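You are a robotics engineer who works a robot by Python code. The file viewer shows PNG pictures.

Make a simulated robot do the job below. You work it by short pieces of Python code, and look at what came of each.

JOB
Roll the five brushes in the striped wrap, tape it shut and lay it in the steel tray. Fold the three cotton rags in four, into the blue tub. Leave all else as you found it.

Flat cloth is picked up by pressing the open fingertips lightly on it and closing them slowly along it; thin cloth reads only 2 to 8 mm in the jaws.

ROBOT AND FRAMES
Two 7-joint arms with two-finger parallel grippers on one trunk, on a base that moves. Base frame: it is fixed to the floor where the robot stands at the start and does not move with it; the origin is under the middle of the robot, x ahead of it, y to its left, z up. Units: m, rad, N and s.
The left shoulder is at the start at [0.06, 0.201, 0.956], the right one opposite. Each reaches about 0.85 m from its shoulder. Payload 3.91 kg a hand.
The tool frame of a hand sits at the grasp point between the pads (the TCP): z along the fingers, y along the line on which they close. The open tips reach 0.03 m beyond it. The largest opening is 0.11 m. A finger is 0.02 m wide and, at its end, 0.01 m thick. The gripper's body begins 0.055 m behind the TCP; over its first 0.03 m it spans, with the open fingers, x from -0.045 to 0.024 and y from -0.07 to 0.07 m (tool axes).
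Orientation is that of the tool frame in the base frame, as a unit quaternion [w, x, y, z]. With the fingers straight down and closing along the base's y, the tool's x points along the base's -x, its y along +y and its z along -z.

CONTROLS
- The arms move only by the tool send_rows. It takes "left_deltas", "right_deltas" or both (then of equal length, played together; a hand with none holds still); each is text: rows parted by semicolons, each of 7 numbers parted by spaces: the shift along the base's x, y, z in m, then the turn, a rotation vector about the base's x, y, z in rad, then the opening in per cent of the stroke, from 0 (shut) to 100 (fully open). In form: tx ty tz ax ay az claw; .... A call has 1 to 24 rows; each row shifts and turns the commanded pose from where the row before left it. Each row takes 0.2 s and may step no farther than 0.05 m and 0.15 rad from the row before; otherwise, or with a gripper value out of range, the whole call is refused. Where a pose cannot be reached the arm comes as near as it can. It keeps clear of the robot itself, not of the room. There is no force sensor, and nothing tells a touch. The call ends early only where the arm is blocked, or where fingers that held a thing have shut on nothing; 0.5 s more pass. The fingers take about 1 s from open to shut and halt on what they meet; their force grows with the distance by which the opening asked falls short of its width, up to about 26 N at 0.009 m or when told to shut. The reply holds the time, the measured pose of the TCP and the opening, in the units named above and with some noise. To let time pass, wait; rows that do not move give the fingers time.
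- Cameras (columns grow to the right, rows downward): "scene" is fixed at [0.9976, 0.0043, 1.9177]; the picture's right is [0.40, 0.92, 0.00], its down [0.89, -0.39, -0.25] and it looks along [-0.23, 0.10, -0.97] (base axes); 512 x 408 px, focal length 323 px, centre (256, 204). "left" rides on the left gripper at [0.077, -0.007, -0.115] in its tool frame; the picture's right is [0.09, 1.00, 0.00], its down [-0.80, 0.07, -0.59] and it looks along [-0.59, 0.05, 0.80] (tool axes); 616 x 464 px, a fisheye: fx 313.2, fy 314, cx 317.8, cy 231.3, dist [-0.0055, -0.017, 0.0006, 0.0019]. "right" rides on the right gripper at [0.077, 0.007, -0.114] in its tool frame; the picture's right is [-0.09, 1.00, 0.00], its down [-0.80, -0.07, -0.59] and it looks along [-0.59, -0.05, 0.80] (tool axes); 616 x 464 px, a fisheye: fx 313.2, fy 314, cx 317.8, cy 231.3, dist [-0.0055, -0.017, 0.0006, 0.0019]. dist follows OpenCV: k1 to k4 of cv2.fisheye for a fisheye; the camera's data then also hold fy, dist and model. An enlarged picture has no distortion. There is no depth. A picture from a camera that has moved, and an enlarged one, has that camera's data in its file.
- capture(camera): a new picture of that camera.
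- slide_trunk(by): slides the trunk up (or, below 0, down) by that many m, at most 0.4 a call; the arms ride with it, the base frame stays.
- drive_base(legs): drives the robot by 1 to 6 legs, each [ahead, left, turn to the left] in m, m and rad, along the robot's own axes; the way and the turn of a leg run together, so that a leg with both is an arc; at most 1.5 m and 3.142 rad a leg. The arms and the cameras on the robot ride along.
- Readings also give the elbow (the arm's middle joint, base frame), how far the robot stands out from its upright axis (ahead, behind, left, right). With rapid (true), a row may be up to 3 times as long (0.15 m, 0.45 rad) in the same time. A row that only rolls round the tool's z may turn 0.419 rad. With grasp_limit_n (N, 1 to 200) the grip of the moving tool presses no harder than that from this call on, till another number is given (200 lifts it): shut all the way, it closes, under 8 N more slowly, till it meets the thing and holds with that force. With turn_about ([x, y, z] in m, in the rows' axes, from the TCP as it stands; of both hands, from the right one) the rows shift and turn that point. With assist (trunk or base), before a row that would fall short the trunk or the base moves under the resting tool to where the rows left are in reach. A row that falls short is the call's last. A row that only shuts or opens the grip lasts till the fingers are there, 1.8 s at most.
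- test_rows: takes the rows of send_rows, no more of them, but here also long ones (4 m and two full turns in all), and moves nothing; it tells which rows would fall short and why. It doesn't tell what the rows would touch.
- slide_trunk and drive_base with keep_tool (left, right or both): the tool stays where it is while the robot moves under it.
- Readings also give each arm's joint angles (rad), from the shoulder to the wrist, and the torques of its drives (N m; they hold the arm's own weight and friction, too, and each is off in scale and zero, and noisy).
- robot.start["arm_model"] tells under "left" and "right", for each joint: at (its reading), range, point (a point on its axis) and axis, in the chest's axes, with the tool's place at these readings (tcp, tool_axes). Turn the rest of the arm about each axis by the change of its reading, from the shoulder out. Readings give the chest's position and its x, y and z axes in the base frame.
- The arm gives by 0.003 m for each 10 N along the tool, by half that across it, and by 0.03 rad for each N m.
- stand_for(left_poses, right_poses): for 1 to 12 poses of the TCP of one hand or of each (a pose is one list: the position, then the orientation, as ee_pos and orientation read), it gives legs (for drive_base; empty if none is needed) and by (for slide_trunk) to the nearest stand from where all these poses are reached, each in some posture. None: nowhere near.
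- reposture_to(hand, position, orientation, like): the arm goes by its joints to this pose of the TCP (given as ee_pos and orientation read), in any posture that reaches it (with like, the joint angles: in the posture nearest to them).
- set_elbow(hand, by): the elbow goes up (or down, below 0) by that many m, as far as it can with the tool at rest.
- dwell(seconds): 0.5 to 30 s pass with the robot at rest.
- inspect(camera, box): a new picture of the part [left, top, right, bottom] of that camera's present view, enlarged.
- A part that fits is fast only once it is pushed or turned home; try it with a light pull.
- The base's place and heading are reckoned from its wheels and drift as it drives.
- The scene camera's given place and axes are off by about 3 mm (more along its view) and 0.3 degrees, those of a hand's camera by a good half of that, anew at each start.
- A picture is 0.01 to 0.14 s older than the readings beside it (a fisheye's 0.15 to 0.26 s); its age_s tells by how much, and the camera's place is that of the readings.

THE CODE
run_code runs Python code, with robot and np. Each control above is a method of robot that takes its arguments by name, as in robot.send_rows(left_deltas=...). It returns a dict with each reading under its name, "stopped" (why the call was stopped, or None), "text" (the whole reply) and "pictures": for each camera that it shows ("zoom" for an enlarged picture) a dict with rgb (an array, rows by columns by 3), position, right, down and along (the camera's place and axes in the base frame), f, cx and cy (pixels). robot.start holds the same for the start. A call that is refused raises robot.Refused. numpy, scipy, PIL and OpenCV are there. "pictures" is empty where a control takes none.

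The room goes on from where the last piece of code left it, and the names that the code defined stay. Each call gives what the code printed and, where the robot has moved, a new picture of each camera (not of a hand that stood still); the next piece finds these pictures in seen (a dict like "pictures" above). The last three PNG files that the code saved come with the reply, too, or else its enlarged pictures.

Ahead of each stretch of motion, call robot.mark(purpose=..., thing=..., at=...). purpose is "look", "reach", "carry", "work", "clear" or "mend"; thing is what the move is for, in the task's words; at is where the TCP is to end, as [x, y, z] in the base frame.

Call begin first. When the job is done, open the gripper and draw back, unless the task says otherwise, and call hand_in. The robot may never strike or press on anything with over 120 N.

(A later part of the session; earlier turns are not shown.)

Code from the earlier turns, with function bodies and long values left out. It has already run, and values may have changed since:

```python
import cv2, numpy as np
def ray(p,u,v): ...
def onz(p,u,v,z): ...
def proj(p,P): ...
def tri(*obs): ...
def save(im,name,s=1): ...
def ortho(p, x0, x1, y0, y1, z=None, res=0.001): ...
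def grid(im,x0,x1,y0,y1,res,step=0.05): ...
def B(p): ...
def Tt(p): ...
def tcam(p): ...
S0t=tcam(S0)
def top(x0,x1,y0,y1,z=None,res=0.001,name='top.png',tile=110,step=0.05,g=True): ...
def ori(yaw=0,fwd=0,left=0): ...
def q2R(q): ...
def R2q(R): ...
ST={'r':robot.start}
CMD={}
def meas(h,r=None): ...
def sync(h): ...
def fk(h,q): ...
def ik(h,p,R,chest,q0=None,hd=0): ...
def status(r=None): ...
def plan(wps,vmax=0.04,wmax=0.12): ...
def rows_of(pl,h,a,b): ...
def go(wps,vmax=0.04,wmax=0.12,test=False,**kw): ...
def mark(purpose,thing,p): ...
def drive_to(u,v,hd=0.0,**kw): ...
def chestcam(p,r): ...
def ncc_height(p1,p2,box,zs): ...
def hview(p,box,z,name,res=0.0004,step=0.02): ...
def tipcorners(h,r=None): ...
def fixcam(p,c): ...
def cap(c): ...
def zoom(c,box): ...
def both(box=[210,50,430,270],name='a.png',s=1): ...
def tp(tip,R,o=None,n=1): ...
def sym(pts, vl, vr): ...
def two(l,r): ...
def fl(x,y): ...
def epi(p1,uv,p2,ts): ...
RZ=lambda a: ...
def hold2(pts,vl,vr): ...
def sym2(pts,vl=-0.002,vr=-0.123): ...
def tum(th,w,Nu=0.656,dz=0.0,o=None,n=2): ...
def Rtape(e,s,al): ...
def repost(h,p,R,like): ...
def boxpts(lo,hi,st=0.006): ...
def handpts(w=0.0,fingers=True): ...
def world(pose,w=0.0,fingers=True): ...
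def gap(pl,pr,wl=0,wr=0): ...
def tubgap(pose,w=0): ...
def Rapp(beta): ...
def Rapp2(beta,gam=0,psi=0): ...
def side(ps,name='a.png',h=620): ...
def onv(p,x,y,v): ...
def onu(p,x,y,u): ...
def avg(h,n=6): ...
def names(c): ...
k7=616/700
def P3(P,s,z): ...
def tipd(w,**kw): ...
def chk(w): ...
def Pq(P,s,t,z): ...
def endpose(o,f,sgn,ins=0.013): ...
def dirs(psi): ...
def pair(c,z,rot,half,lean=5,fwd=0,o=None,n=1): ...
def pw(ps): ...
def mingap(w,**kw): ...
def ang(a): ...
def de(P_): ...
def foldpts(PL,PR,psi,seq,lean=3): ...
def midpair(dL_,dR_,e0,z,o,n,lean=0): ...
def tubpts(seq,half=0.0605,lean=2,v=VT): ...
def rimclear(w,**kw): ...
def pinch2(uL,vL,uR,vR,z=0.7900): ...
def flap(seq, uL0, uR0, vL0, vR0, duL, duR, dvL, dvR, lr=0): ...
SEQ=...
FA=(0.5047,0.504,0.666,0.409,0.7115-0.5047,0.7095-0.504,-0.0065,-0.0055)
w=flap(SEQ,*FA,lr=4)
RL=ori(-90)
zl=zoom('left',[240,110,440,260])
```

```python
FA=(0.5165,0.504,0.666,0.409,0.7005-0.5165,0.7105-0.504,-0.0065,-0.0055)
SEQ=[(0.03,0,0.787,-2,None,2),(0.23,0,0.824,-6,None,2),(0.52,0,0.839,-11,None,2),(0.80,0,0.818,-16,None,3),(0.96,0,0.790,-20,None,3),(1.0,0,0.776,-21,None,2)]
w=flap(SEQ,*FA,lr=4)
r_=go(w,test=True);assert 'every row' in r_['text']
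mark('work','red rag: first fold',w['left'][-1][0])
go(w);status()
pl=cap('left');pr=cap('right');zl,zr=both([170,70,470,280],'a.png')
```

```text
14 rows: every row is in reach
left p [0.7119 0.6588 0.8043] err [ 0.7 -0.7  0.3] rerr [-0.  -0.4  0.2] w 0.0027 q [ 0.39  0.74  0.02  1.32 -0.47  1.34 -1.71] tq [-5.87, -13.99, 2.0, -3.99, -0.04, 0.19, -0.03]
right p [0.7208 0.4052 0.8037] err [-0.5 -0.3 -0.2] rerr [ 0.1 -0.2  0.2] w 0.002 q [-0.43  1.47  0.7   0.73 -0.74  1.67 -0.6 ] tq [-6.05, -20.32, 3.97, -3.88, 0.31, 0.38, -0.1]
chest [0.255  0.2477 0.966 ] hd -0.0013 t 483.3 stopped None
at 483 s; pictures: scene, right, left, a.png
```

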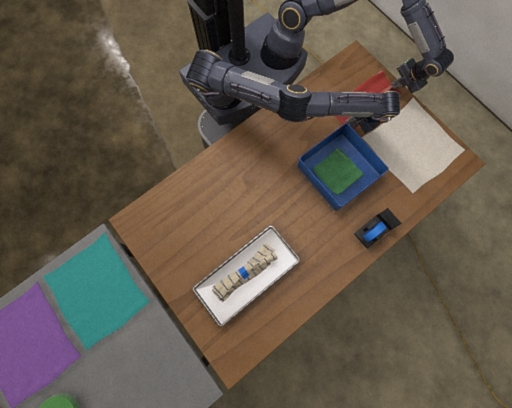

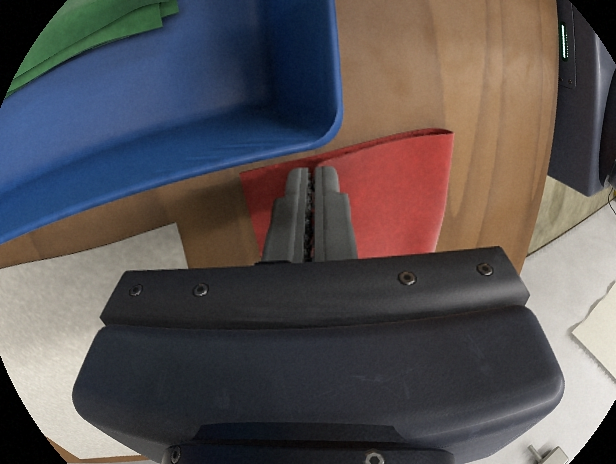

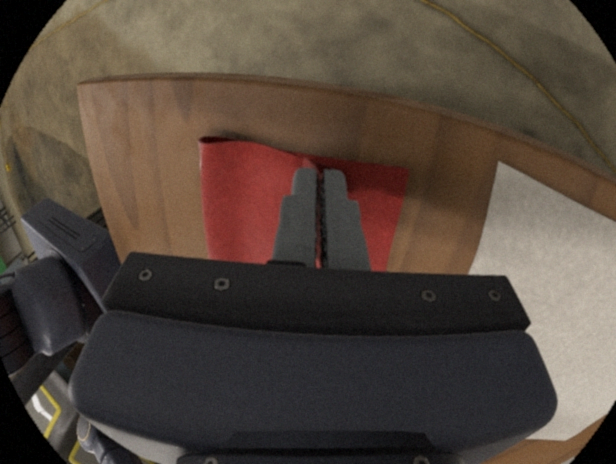

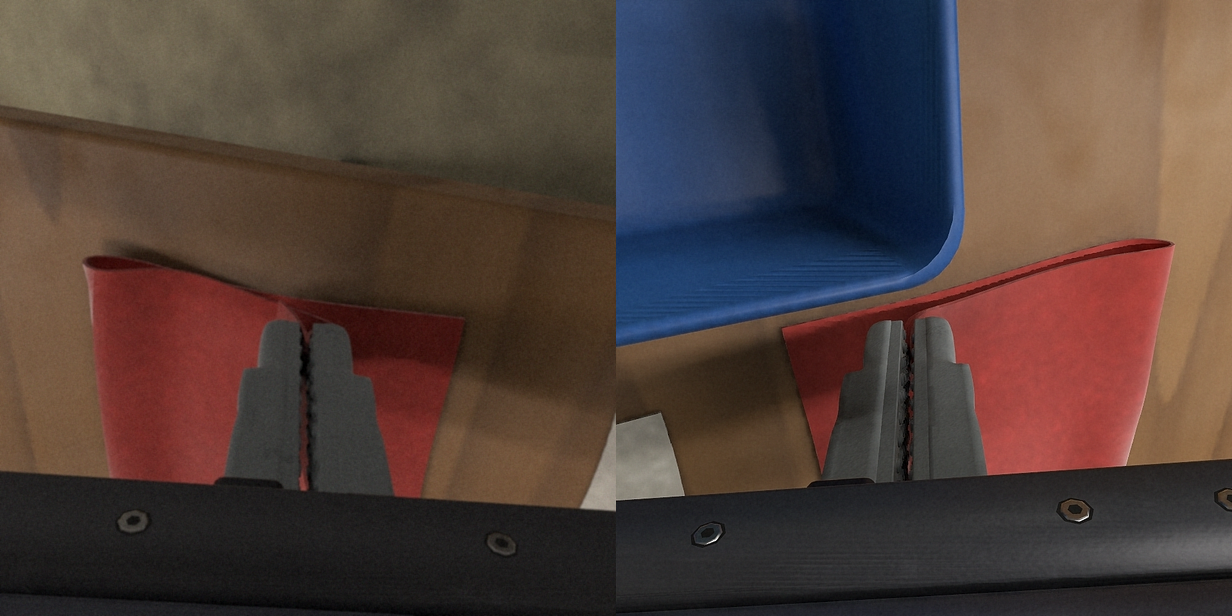

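```python
FL=onz(pl,408,169,0.7625)[:2];FR=onz(pr,241,172,0.7625)[:2];print(FL,FR)
def stroke(uL,vL,uR,vR,xl=1.0,lr=4):
    sq=[(0.002,0.777,-21,0.018,2),(0.022,0.773,-13,0.02,2),(0.056,0.773,-3,0.022,3),(0.056,0.81,0,0.05,2)]
    return {'left':[tp((uL+x_*xl,vL,z),ori(-90,f_),o_,n_) for x_,z,f_,o_,n_ in sq],'right':[tp((uR+x_,vR,z),ori(90,f_,-lr),o_,n_) for x_,z,f_,o_,n_ in sq]}
w=stroke(0.7005,0.6595,0.7105,0.4035,1.2)
print(rimclear(w))
r_=go(w,test=True);assert 'every row' in r_['text']
mark('clear','red rag: first fold',w['left'][-1][0])
try: go(w)
except RuntimeError: sync('left');sync('right')
status()
pl=cap('left');pr=cap('right');zl,zr=both([150,70,490,280],'a.png')
top(0.56,0.84,0.34,0.73,0.765,0.0005,'top.png',tile=90,step=0.02)
```

```text
[0.7437 0.6746] [0.7451 0.3913]
0.0239
9 rows: every row is in reach
left p [0.768  0.6592 0.8394] err [ 0.3 -0.3 -0.6] rerr [-0.  -0.2  0.1] w 0.05 q [ 0.42  0.62  0.09  1.36 -0.44  1.06 -1.72] tq [-5.67, -13.23, 2.33, -4.84, -0.04, -0.04, -0.02]
right p [0.7672 0.4054 0.8398] err [ 0.7 -0.2 -0.1] rerr [-0.2  0.2 -0.2] w 0.05 q [-0.46  1.33  0.64  0.84 -0.92  1.49 -0.53] tq [-5.9, -19.96, 4.14, -4.62, 0.02, 0.07, -0.08]
chest [0.255  0.2477 0.9657] hd -0.0013 t 486.1 stopped None
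at 486 s; pictures: scene, right, left, a.png, top.png
```

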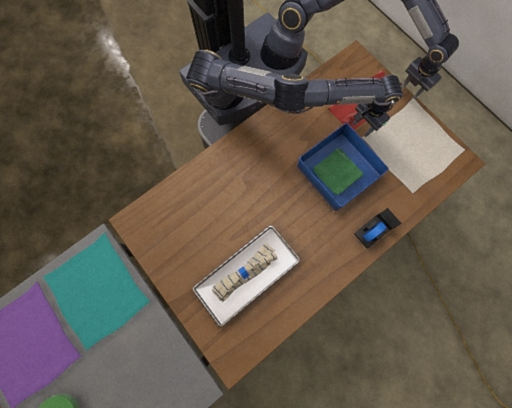

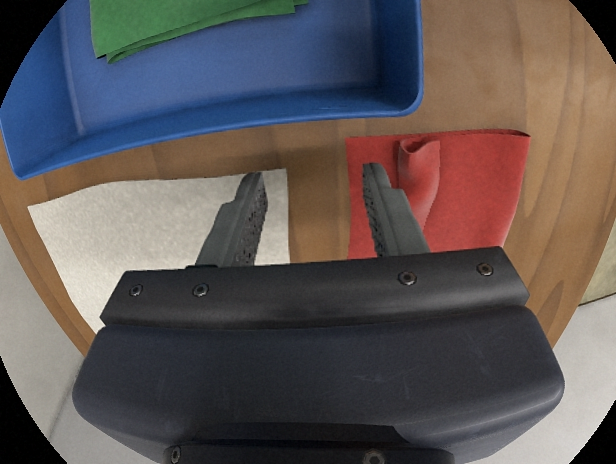

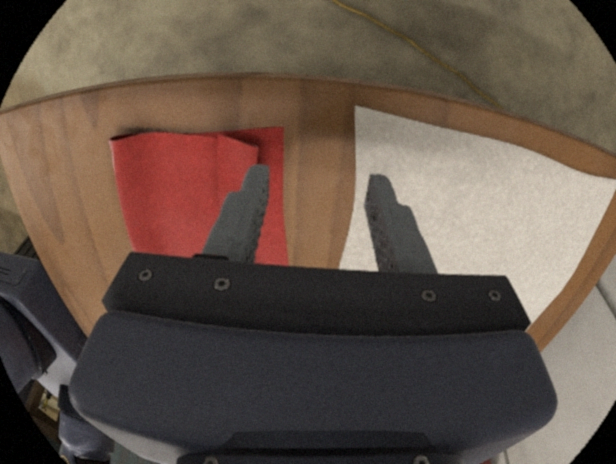

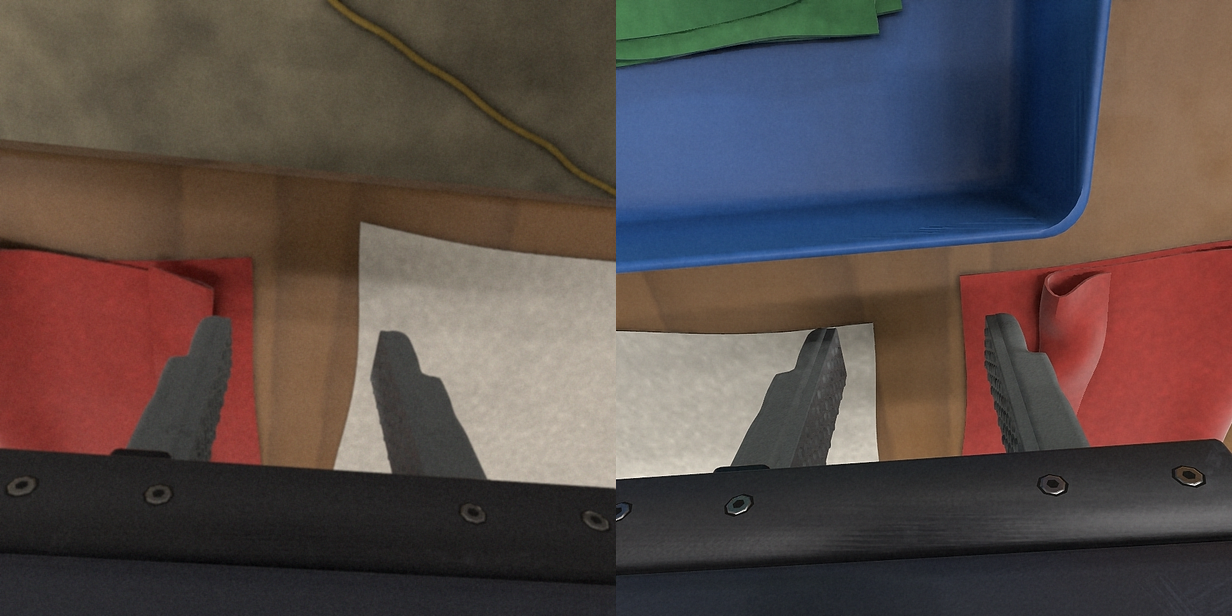

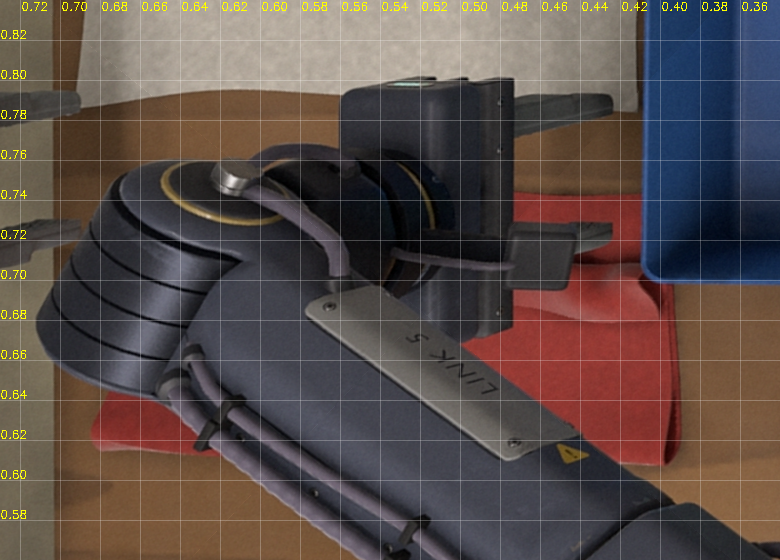

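```python
z3=zoom('left',[195,105,305,215]);z4=zoom('right',[335,115,465,245]);side([z3,z4],h=700)
```

```text
at 486 s; pictures: a.png
```

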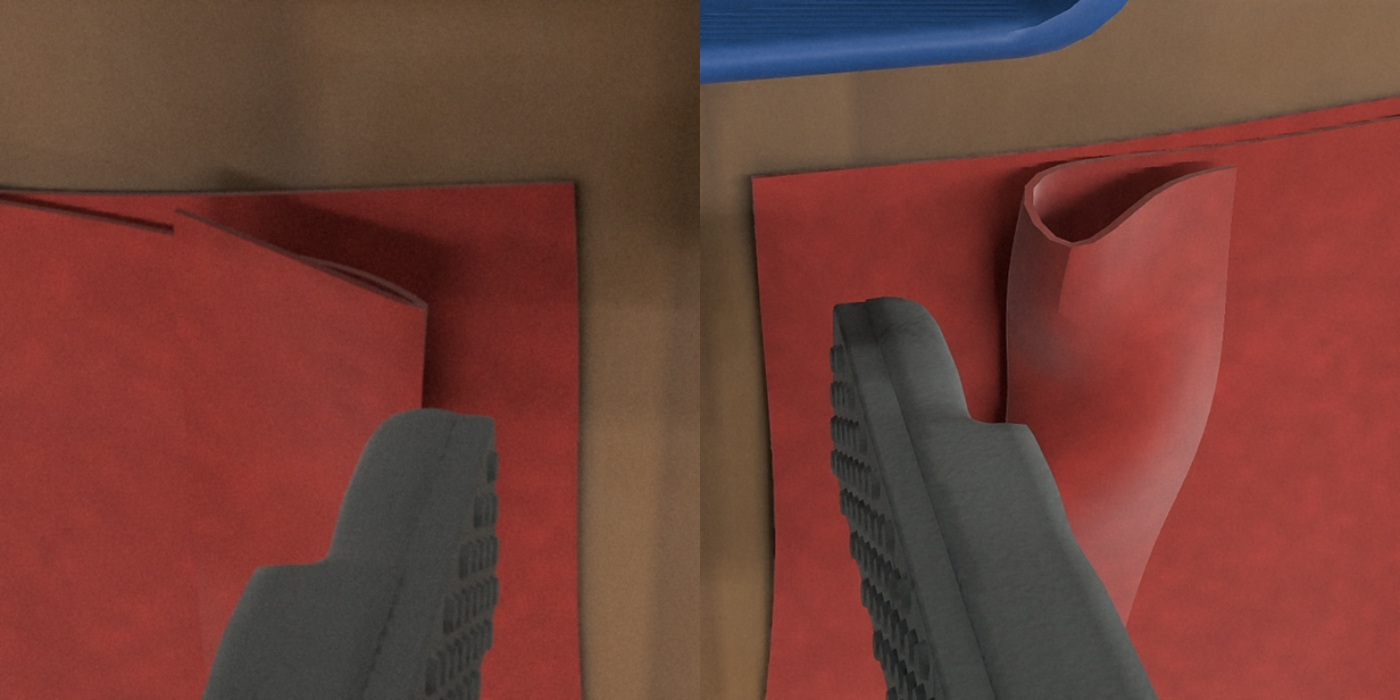

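```python
for nm,z_,uv,z in [('L tail corner',z3,(176,210),0.766),('L tail edge',z3,(195,560),0.766),('L tail edge2',z3,(205,640),0.766),('L fold',z3,(427,305),0.772),('L bottom corner',z3,(575,183),0.7625),('L main edge',z3,(100,217),0.765),
   ('R tail corner',z4,(535,168),0.765),('R tail edge',z4,(520,350),0.765),('R tail edge2',z4,(440,580),0.765),('R fold',z4,(325,195),0.769),('R bottom corner',z4,(52,177),0.7625)]:
    print(nm,onz(z_,uv[0]*k7,uv[1]*k7,z).round(4))
```

```text
L tail corner [0.7028 0.6696 0.766 ]
L tail edge [0.7004 0.6265 0.766 ]
L tail edge2 [0.7004 0.6151 0.766 ]
L fold [0.7304 0.6637 0.772 ]
L bottom corner [0.7452 0.6751 0.7625]
L main edge [0.6942 0.6677 0.765 ]
R tail corner [0.6827 0.396  0.765 ]
R tail edge [0.6813 0.4217 0.765 ]
R tail edge2 [0.6889 0.4591 0.765 ]
R fold [0.7111 0.3959 0.769 ]
R bottom corner [0.7463 0.3921 0.7625]
at 486 s; pictures: none, as the robot has not moved
```

```python
def unroll(eL,vL,eR,vR):
    out={}
    for h,e_,v_,yw in (('left',eL,vL,-90),('right',eR,vR,90)):
        nf=e_-0.011;L_=[]
        for o_,f_,z,n_ in [(0.012,0,0.785,3),(0.01,0,0.7613,3),(0.044,0,0.7615,4),(0.07,9,0.7622,3),(0.085,10,0.785,2)]:
            a=np.radians(f_);L_.append(tp((nf+o_/2*np.cos(a)+(0.004 if z>0.78 and f_ else 0),v_,z+(o_/2+0.008*(f_>0))*np.sin(a)),ori(yw,f_),o_,n_))
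        out[h]=L_
    return out
w=unroll(0.702,0.657,0.682,0.408)
print(rimclear(w))
r_=go(w,test=True);assert 'every row' in r_['text']
mark('mend','red rag: roll the hem out',w['left'][-1][0])
go(w);status()
pl=cap('left');pr=cap('right');zl,zr=both([170,70,470,280],'a.png')
```

```text
0.022
15 rows: every row is in reach
left p [0.7317 0.6564 0.8234] err [ 0.1 -0.6  0.1] rerr [-0.2  0.2  0. ] w 0.0847 q [ 0.51  0.49  0.1   1.66 -0.44  0.73 -1.73] tq [-5.24, -11.43, 2.71, -4.39, 0.03, -0.25, -0.02]
right p [0.7118 0.4081 0.8229] err [ 0.1  0.1 -0.4] rerr [0.1 0.1 0.1] w 0.0847 q [-0.45  1.17  0.58  1.31 -1.03  1.16 -0.22] tq [-4.98, -17.73, 4.49, -4.18, -0.23, -0.19, -0.01]
chest [0.2547 0.2477 0.9664] hd -0.0013 t 489.6 stopped None
at 490 s; pictures: scene, right, left, a.png
```

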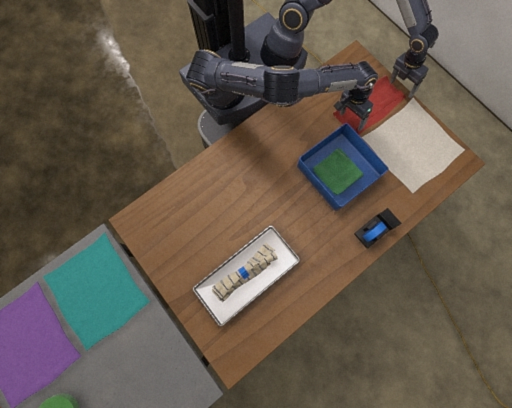

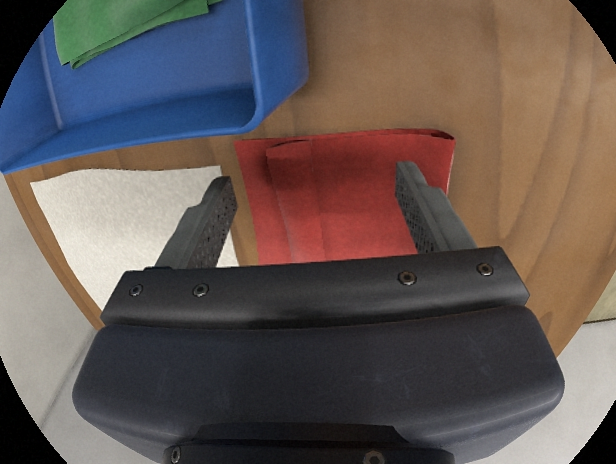

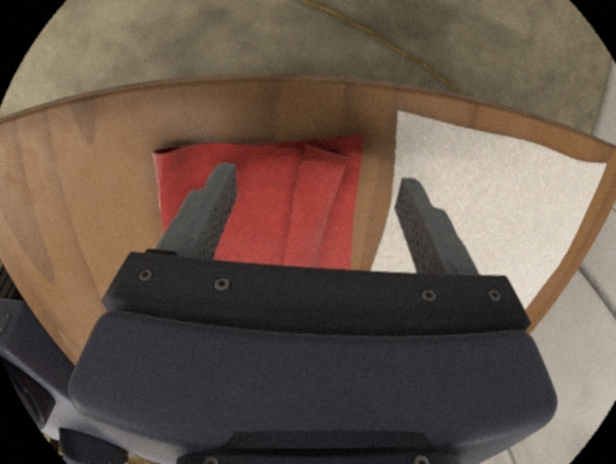

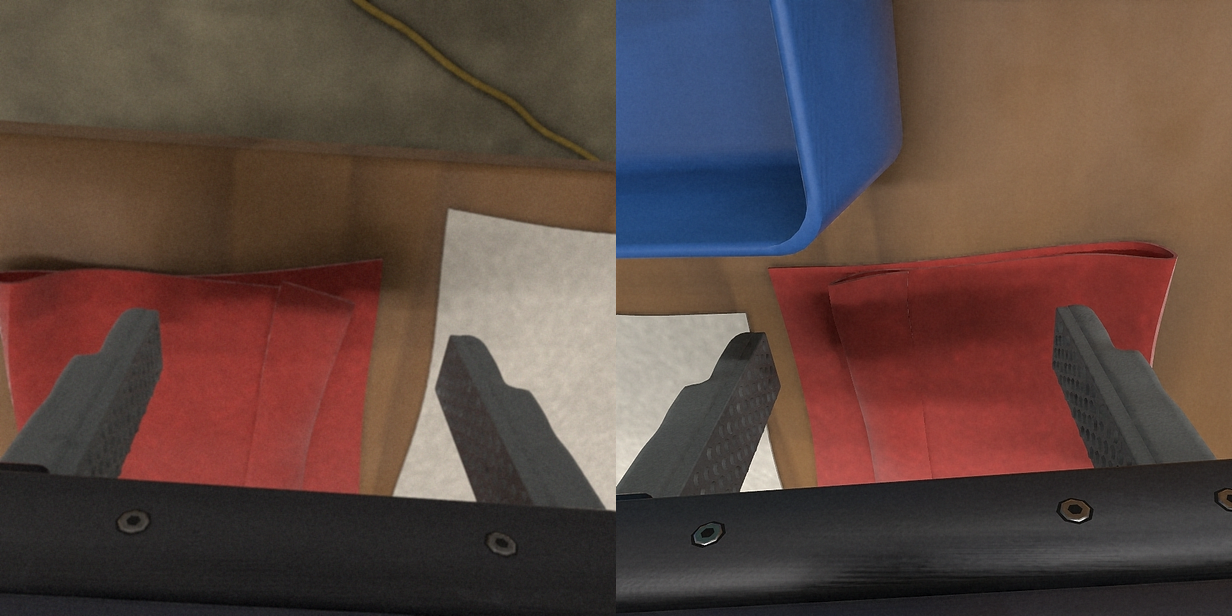

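```python
z3=zoom('left',[270,120,380,230]);z4=zoom('right',[225,120,335,230]);side([z3,z4],h=700)
```

```text
at 490 s; pictures: a.png
```

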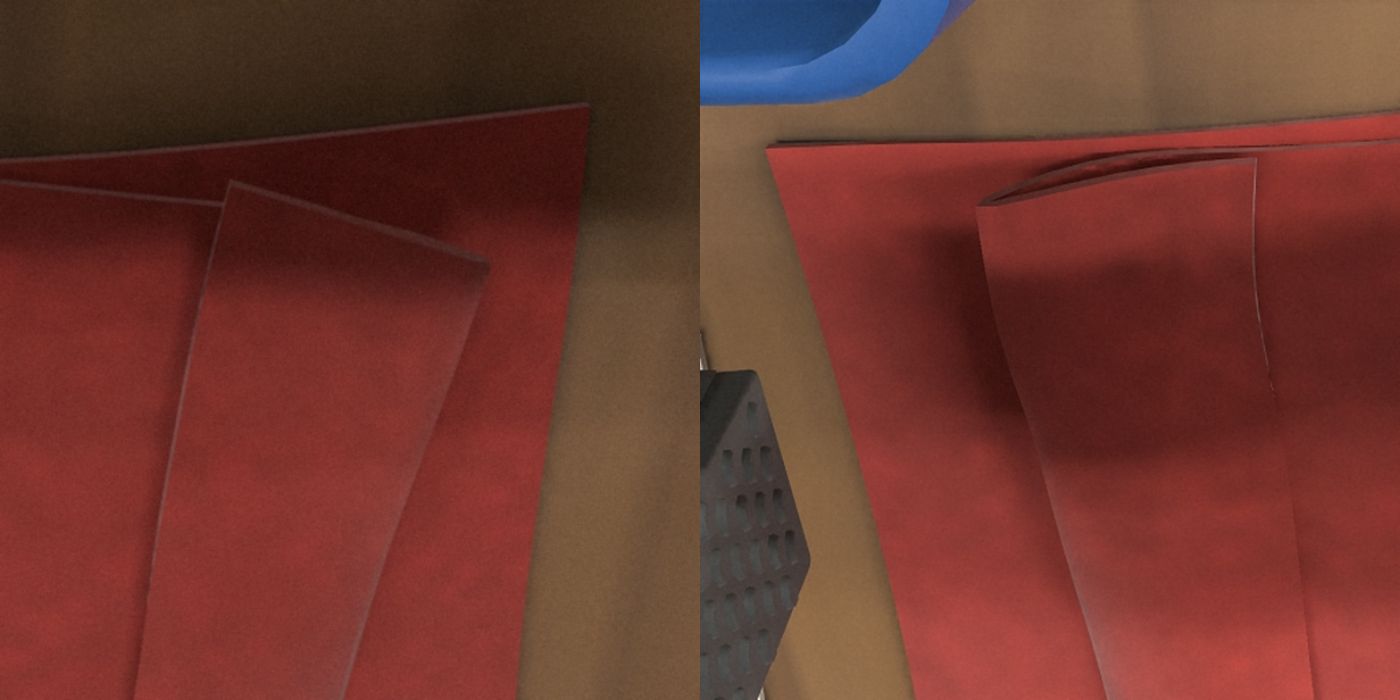

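```python
import inspect as _i
status()
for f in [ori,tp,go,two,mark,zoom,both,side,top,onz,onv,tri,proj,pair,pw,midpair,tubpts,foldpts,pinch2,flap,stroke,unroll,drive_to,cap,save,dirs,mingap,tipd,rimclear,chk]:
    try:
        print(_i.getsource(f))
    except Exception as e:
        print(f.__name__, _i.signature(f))
```

```text
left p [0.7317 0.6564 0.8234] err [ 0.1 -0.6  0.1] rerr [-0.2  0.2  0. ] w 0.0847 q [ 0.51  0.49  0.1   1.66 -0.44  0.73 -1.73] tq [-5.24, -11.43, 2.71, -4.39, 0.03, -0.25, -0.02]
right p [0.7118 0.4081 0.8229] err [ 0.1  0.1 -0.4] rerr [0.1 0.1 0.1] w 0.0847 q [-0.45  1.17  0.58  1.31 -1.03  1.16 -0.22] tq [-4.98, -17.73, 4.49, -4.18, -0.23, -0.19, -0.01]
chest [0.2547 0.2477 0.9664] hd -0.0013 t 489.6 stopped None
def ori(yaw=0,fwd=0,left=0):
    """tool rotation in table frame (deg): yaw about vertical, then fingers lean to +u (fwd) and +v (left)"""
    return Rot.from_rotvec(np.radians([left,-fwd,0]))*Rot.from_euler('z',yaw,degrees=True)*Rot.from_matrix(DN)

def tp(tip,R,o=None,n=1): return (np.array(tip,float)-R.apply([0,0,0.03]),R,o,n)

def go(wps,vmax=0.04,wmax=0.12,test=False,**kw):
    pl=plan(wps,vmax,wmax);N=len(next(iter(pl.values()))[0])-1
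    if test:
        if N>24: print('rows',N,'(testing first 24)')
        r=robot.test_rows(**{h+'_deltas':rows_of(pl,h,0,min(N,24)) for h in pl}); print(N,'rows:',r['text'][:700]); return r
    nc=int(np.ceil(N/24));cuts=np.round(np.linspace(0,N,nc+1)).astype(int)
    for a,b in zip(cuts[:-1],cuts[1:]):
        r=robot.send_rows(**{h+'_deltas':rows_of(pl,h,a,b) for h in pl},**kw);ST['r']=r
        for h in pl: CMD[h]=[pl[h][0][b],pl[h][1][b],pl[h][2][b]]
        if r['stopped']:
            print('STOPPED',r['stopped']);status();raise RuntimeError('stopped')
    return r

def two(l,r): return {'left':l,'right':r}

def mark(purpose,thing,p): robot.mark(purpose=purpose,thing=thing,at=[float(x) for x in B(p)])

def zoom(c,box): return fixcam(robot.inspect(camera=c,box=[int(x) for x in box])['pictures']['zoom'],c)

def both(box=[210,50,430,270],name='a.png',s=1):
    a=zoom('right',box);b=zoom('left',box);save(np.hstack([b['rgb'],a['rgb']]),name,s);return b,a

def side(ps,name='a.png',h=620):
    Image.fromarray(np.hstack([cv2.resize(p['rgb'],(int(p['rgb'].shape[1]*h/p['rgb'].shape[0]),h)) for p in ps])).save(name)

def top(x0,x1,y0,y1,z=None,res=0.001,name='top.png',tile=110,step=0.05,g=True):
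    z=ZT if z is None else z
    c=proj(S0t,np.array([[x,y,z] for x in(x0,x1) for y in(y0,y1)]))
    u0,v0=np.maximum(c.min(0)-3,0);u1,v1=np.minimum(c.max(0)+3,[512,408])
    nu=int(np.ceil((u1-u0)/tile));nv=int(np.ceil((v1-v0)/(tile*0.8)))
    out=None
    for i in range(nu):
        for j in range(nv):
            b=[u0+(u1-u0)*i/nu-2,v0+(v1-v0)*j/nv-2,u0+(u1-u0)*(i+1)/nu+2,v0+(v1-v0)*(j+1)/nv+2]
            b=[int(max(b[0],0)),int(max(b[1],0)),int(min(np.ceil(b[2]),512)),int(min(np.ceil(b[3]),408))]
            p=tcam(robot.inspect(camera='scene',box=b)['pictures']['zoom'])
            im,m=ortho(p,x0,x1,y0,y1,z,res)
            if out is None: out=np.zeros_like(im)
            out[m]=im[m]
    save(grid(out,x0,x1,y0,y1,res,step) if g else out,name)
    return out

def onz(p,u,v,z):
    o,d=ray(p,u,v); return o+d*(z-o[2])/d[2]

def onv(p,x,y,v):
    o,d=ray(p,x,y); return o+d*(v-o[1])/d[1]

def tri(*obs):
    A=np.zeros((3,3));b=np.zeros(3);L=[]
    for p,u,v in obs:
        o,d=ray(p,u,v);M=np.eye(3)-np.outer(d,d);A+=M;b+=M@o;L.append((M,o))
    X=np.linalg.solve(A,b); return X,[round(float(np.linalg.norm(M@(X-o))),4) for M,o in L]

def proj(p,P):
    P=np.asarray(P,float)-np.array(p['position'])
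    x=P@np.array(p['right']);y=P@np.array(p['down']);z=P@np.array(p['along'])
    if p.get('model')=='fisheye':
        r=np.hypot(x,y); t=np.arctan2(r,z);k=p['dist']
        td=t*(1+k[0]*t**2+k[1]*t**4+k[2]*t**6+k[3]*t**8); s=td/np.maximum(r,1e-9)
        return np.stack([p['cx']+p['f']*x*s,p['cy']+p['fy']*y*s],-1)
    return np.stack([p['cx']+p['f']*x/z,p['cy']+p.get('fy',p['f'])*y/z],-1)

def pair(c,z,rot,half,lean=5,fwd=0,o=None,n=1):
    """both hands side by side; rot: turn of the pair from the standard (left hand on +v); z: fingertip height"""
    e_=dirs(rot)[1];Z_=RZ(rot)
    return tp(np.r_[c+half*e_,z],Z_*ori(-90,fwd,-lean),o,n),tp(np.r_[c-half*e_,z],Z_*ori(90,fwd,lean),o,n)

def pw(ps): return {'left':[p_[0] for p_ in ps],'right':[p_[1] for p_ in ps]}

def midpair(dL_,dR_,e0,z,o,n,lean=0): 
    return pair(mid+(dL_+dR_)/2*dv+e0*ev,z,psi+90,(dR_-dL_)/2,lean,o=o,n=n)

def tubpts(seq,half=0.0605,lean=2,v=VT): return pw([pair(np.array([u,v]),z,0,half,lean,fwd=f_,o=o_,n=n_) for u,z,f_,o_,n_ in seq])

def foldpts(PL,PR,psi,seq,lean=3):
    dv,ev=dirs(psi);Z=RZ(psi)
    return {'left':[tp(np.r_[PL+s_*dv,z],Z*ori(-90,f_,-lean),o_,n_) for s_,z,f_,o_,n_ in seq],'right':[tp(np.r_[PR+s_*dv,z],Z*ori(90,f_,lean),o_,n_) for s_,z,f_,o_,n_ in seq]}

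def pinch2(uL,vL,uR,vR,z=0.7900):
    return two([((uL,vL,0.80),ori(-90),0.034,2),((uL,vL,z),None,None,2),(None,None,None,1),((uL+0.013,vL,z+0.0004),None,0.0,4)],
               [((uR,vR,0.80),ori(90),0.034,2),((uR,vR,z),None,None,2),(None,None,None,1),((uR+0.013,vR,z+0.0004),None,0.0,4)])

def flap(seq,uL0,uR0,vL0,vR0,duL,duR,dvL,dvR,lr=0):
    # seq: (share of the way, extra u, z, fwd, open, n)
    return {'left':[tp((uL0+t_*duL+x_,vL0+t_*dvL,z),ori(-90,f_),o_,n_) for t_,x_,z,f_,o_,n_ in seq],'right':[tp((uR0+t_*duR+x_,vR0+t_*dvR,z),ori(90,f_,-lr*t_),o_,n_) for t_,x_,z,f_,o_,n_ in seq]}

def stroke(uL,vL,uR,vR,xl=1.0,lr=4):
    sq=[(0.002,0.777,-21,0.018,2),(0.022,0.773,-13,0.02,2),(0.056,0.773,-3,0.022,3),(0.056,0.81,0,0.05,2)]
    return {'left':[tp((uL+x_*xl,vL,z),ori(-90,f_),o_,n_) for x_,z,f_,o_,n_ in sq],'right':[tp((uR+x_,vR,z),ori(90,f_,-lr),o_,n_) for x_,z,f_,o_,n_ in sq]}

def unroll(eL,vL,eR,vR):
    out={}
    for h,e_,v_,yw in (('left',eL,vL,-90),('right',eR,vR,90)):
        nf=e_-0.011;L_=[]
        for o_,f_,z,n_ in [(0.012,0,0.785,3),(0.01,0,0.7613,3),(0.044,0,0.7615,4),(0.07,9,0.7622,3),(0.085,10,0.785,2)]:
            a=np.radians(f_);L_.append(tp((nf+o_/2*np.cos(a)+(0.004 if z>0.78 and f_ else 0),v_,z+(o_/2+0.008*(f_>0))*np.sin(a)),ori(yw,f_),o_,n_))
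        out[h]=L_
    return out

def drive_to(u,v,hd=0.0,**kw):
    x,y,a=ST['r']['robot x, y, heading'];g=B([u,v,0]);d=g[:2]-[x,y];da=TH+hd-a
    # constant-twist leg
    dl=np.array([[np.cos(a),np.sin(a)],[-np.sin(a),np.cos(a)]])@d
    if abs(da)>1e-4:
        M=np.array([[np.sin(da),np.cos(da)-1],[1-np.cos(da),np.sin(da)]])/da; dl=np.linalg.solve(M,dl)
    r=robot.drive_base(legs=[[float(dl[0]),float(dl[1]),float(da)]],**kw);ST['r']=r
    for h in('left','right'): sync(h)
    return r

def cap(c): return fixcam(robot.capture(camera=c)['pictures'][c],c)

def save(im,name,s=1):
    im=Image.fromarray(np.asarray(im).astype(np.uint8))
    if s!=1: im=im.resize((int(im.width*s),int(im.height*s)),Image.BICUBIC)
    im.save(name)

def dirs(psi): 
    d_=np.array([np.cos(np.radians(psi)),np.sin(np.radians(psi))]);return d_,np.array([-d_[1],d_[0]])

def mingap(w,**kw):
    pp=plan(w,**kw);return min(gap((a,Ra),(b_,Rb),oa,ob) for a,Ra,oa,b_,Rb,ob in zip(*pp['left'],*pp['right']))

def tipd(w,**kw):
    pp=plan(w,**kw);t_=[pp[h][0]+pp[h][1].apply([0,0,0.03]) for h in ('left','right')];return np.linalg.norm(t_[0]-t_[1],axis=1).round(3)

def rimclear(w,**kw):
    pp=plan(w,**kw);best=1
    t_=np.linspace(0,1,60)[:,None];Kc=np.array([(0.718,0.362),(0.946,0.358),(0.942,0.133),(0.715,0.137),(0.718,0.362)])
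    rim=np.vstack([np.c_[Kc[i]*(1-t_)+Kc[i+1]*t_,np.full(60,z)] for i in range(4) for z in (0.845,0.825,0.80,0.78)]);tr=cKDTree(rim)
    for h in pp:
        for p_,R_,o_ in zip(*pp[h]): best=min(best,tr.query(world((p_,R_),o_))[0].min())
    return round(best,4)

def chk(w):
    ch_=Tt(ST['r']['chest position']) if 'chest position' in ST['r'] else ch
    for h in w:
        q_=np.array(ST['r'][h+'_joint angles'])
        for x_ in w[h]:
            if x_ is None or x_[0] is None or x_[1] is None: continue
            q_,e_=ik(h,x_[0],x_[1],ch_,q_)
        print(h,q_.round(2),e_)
at 490 s; pictures: none, as the robot has not moved
```

```python
pl_=cap('left');pr_=cap('right')
side([pl_,pr_],'a.png',h=560)
z3=zoom('left',[250,100,400,250]);z4=zoom('right',[205,100,355,250])
side([z3,z4],'b.png',h=700)
top(0.55,1.12,0.33,0.72,res=0.0006,name='c.png')
print(z3['rgb'].shape,z4['rgb'].shape)
```

```text
(616, 616, 3) (616, 616, 3)
at 490 s; pictures: a.png, b.png, c.png
```

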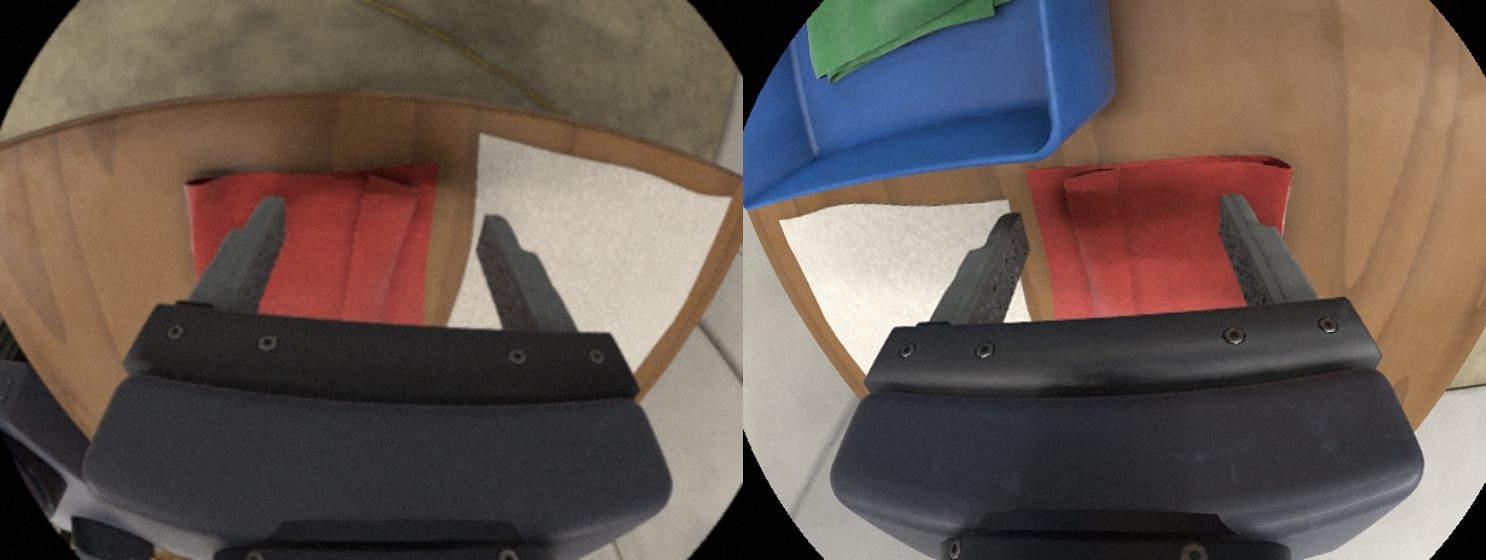

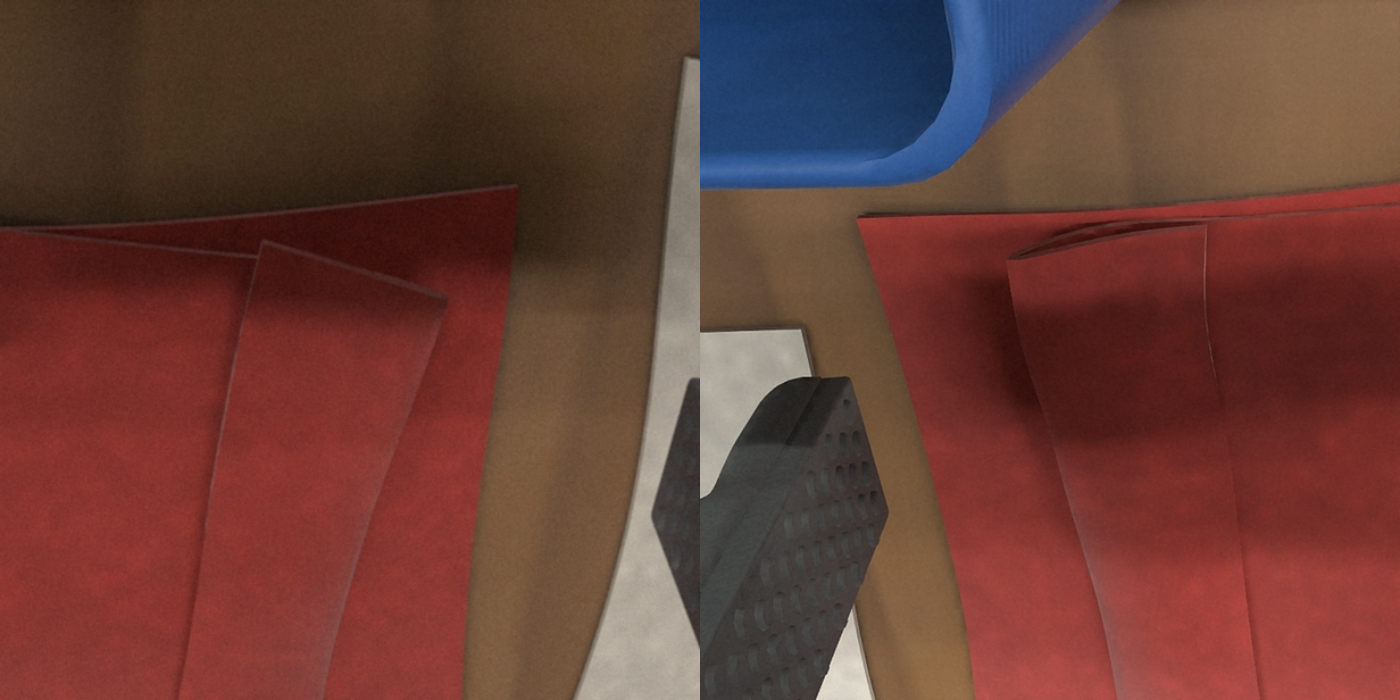

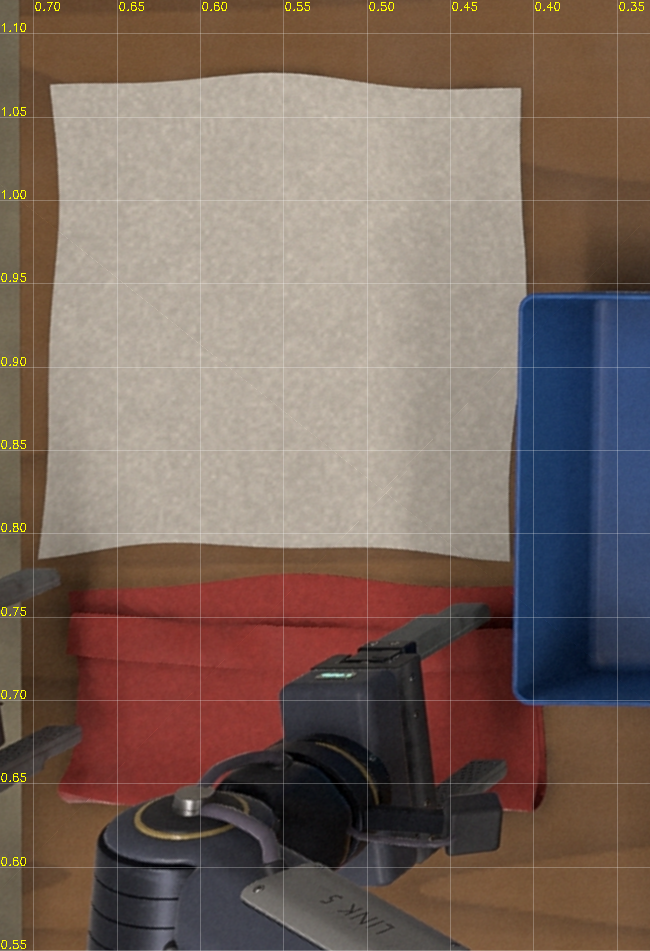

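```python
def P3(p,x,y,z): return onz(p,x*k7,y*k7,z).round(4)
print('L tail corner',P3(z3,263,241,0.768),'crease',P3(z3,447,297,0.768),'bottom',P3(z3,518,185,0.763))
print('L tail edge',[P3(z3,*q,0.768) for q in [(240,340),(215,480),(180,690)]])
print('L crease',[P3(z3,*q,0.768) for q in [(420,380),(375,520),(325,690)]])
print('R tail corner',P3(z4,1207-700,225,0.768),'crease',P3(z4,1008-700,258,0.768),'bottom',P3(z4,859-700,216,0.763))
print('R tail edge',[P3(z4,q[0]-700,q[1],0.768) for q in [(1209,320),(1230,480),(1253,690)]])
print('R crease',[P3(z4,q[0]-700,q[1],0.768) for q in [(1025,340),(1068,480),(1115,690)]])
print('tri', tri((z3,263*k7,241*k7),(S0t,*proj(S0t,[0.727,0.678,0.7615]))))
```

```text
L tail corner [0.7333 0.6683 0.768 ] crease [0.7594 0.6609 0.768 ] bottom [0.7685 0.6749 0.763 ]
L tail edge [array([0.7311, 0.6543, 0.768 ]), array([0.7286, 0.6322, 0.768 ]), array([0.7246, 0.5925, 0.768 ])]
L crease [array([0.7573, 0.6483, 0.768 ]), array([0.7534, 0.6247, 0.768 ]), array([0.7488, 0.5912, 0.768 ])]
R tail corner [0.7213 0.3924 0.768 ] crease [0.7497 0.3964 0.768 ] bottom [0.7726 0.3918 0.763 ]
R tail edge [array([0.7224, 0.4057, 0.768 ]), array([0.7217, 0.4313, 0.768 ]), array([0.7214, 0.472 , 0.768 ])]
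R crease [array([0.7495, 0.4085, 0.768 ]), array([0.747 , 0.4317, 0.768 ]), array([0.7455, 0.4734, 0.768 ])]
tri (array([0.7309, 0.6696, 0.7725]), [0.0018, 0.0018])
at 490 s; pictures: none, as the robot has not moved
```

```python
cL,vLh,cR,vRh=0.758,0.652,0.7495,0.408
def farf(seq):
    # seq: (du of far finger's inner tip edge from crease, z of far tip, fwd, open, n)
    out={}
    for h,c_,v_,yw in (('left',cL,vLh,-90),('right',cR,vRh,90)):
        L_=[]
        for du,z,f_,o_,n_ in seq:
            a=np.radians(f_)
            L_.append(tp((c_+du-o_/2*np.cos(a),v_,z-o_/2*np.sin(a)),ori(yw,f_),o_,n_))
        out[h]=L_
    return out
mark('mend','red rag hem',[0.73,0.652,0.795])
w=farf([(-0.003,0.780,-4,0.05,3),(-0.004,0.766,-4,0.05,2)])
go(w);status()
z5=zoom('left',[230,100,380,250]);z6=zoom('right',[225,100,375,250]);side([z5,z6],'b.png',h=700)
```

```text
left p [0.7317 0.6519 0.7977] err [ 0.6 -0.1  0. ] rerr [-0.4 -0.1  0.1] w 0.0507 q [ 0.44  0.64  0.06  1.49 -0.46  0.99 -1.69] tq [-5.59, -13.27, 2.4, -3.83, 0.03, -0.12, -0.01]
right p [0.7227 0.4085 0.7976] err [ 0.   0.5 -0.1] rerr [-0.2  0.   0.1] w 0.0496 q [-0.4   1.31  0.64  1.08 -0.87  1.32 -0.44] tq [-5.84, -19.15, 4.92, -3.75, 0.05, -0.09, 0.01]
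chest [0.2549 0.2477 0.9664] hd -0.0013 t 491.1 stopped None
at 491 s; pictures: scene, right, left, b.png
```

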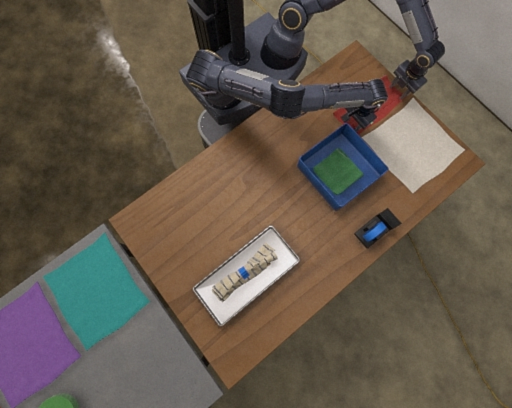

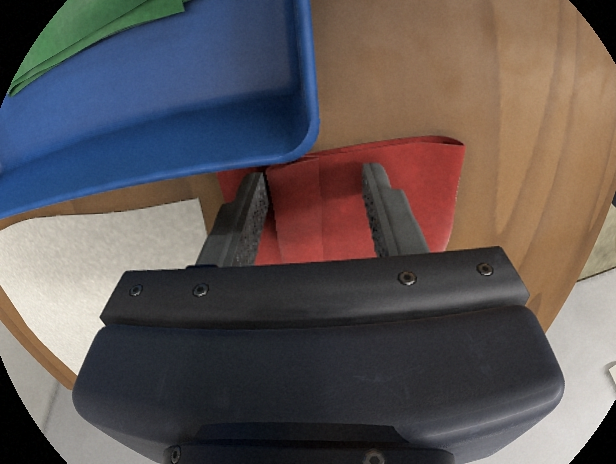

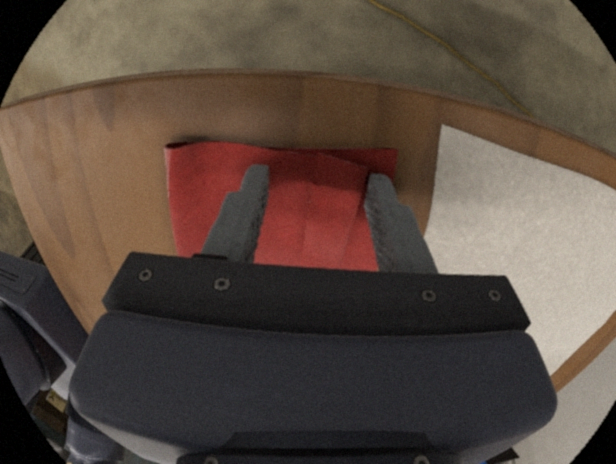

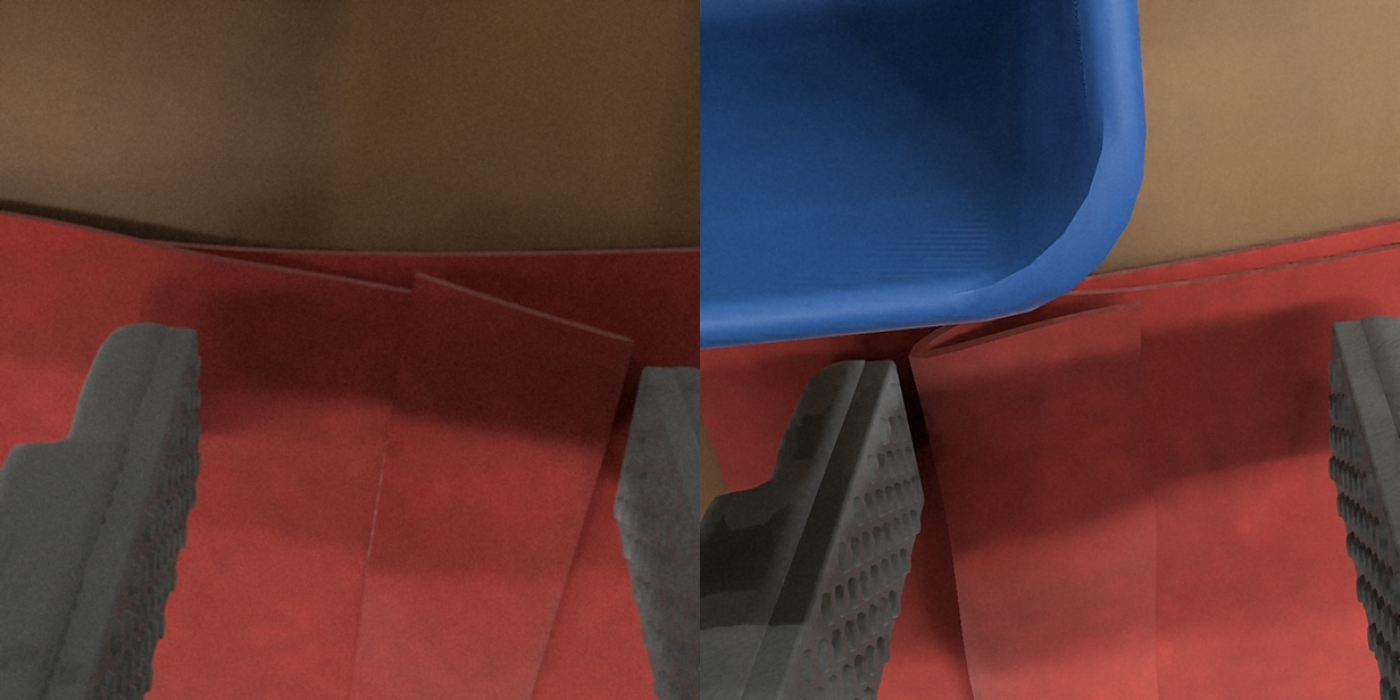

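```python
def T2(a,pa,b,pb):
    X,e=tri((a,pa[0]*k7,pa[1]*k7),(b,pb[0]*k7,pb[1]*k7));return X.round(4),e
print('L tail',T2(z3,(263,241),z5,(417,273)),'crease',T2(z3,(447,297),z5,(633,342)))
print('R tail',T2(z4,(507,225),z6,(440,304)),'crease',T2(z4,(308,258),z6,(210,356)))
for z in (0.764,0.767,0.77):
    print(z,'L crease',P3(z5,633,342,z),P3(z5,600,450,z),'tail',P3(z5,417,273,z),P3(z5,385,430,z),'R crease',P3(z6,210,356,z),P3(z6,235,460,z),'tail',P3(z6,440,304,z),P3(z6,448,430,z))
# finger tips: model vs picture
for h,p_ in (('left',z5),('right',z6)):
    P,R_,o_=CMD[h]
    pts=[P+R_.apply([x_,s_*o_/2,0.03]) for s_ in (-1,1) for x_ in (0.007,-0.007)]
    print(h,np.round(pts,4),(proj(p_,np.array(pts))/k7).round())
```

```text
L tail (array([0.7291, 0.6792, 0.7923]), [0.0013, 0.0013]) crease (array([0.7499, 0.6754, 0.796 ]), [0.0022, 0.0022])
R tail (array([0.7173, 0.386 , 0.7858]), [0.0002, 0.0002]) crease (array([0.7404, 0.387 , 0.791 ]), [0.0003, 0.0003])
0.764 L crease [0.7543 0.6635 0.764 ] [0.753  0.6486 0.764 ] tail [0.7281 0.669  0.764 ] [0.726  0.6481 0.764 ] R crease [0.7444 0.3988 0.764 ] [0.7439 0.4131 0.764 ] tail [0.7165 0.3955 0.764 ] [0.717  0.4122 0.764 ]
0.767 L crease [0.7539 0.6648 0.767 ] [0.7526 0.6503 0.767 ] tail [0.7282 0.6702 0.767 ] [0.7261 0.6497 0.767 ] R crease [0.7439 0.3974 0.767 ] [0.7435 0.4114 0.767 ] tail [0.7166 0.3942 0.767 ] [0.7171 0.4106 0.767 ]
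0.77 L crease [0.7534 0.6662 0.77  ] [0.7521 0.6519 0.77  ] tail [0.7283 0.6715 0.77  ] [0.7263 0.6514 0.77  ] R crease [0.7435 0.3961 0.77  ] [0.743  0.4098 0.77  ] tail [0.7167 0.3929 0.77  ] [0.7172 0.409  0.77  ]
left [[0.7041 0.659  0.7695]
 [0.7041 0.645  0.7695]
 [0.754  0.659  0.766 ]
 [0.754  0.645  0.766 ]] [[202. 349.]
 [203. 454.]
 [624. 383.]
 [604. 484.]]
right [[0.7455 0.401  0.766 ]
 [0.7455 0.415  0.766 ]
 [0.6956 0.401  0.7695]
 [0.6956 0.415  0.7695]] [[203. 381.]
 [224. 483.]
 [625. 347.]
 [625. 452.]]
at 491 s; pictures: none, as the robot has not moved
```

```python
z5=zoom('left',[290,110,440,260]);z6=zoom('right',[200,110,350,260]);side([z5,z6],'b.png',h=700)
z7=zoom('left',[340,135,410,205]);z8=zoom('right',[235,145,305,215]);side([z7,z8],'a.png',h=700)
```

```text
at 491 s; pictures: b.png, a.png
```

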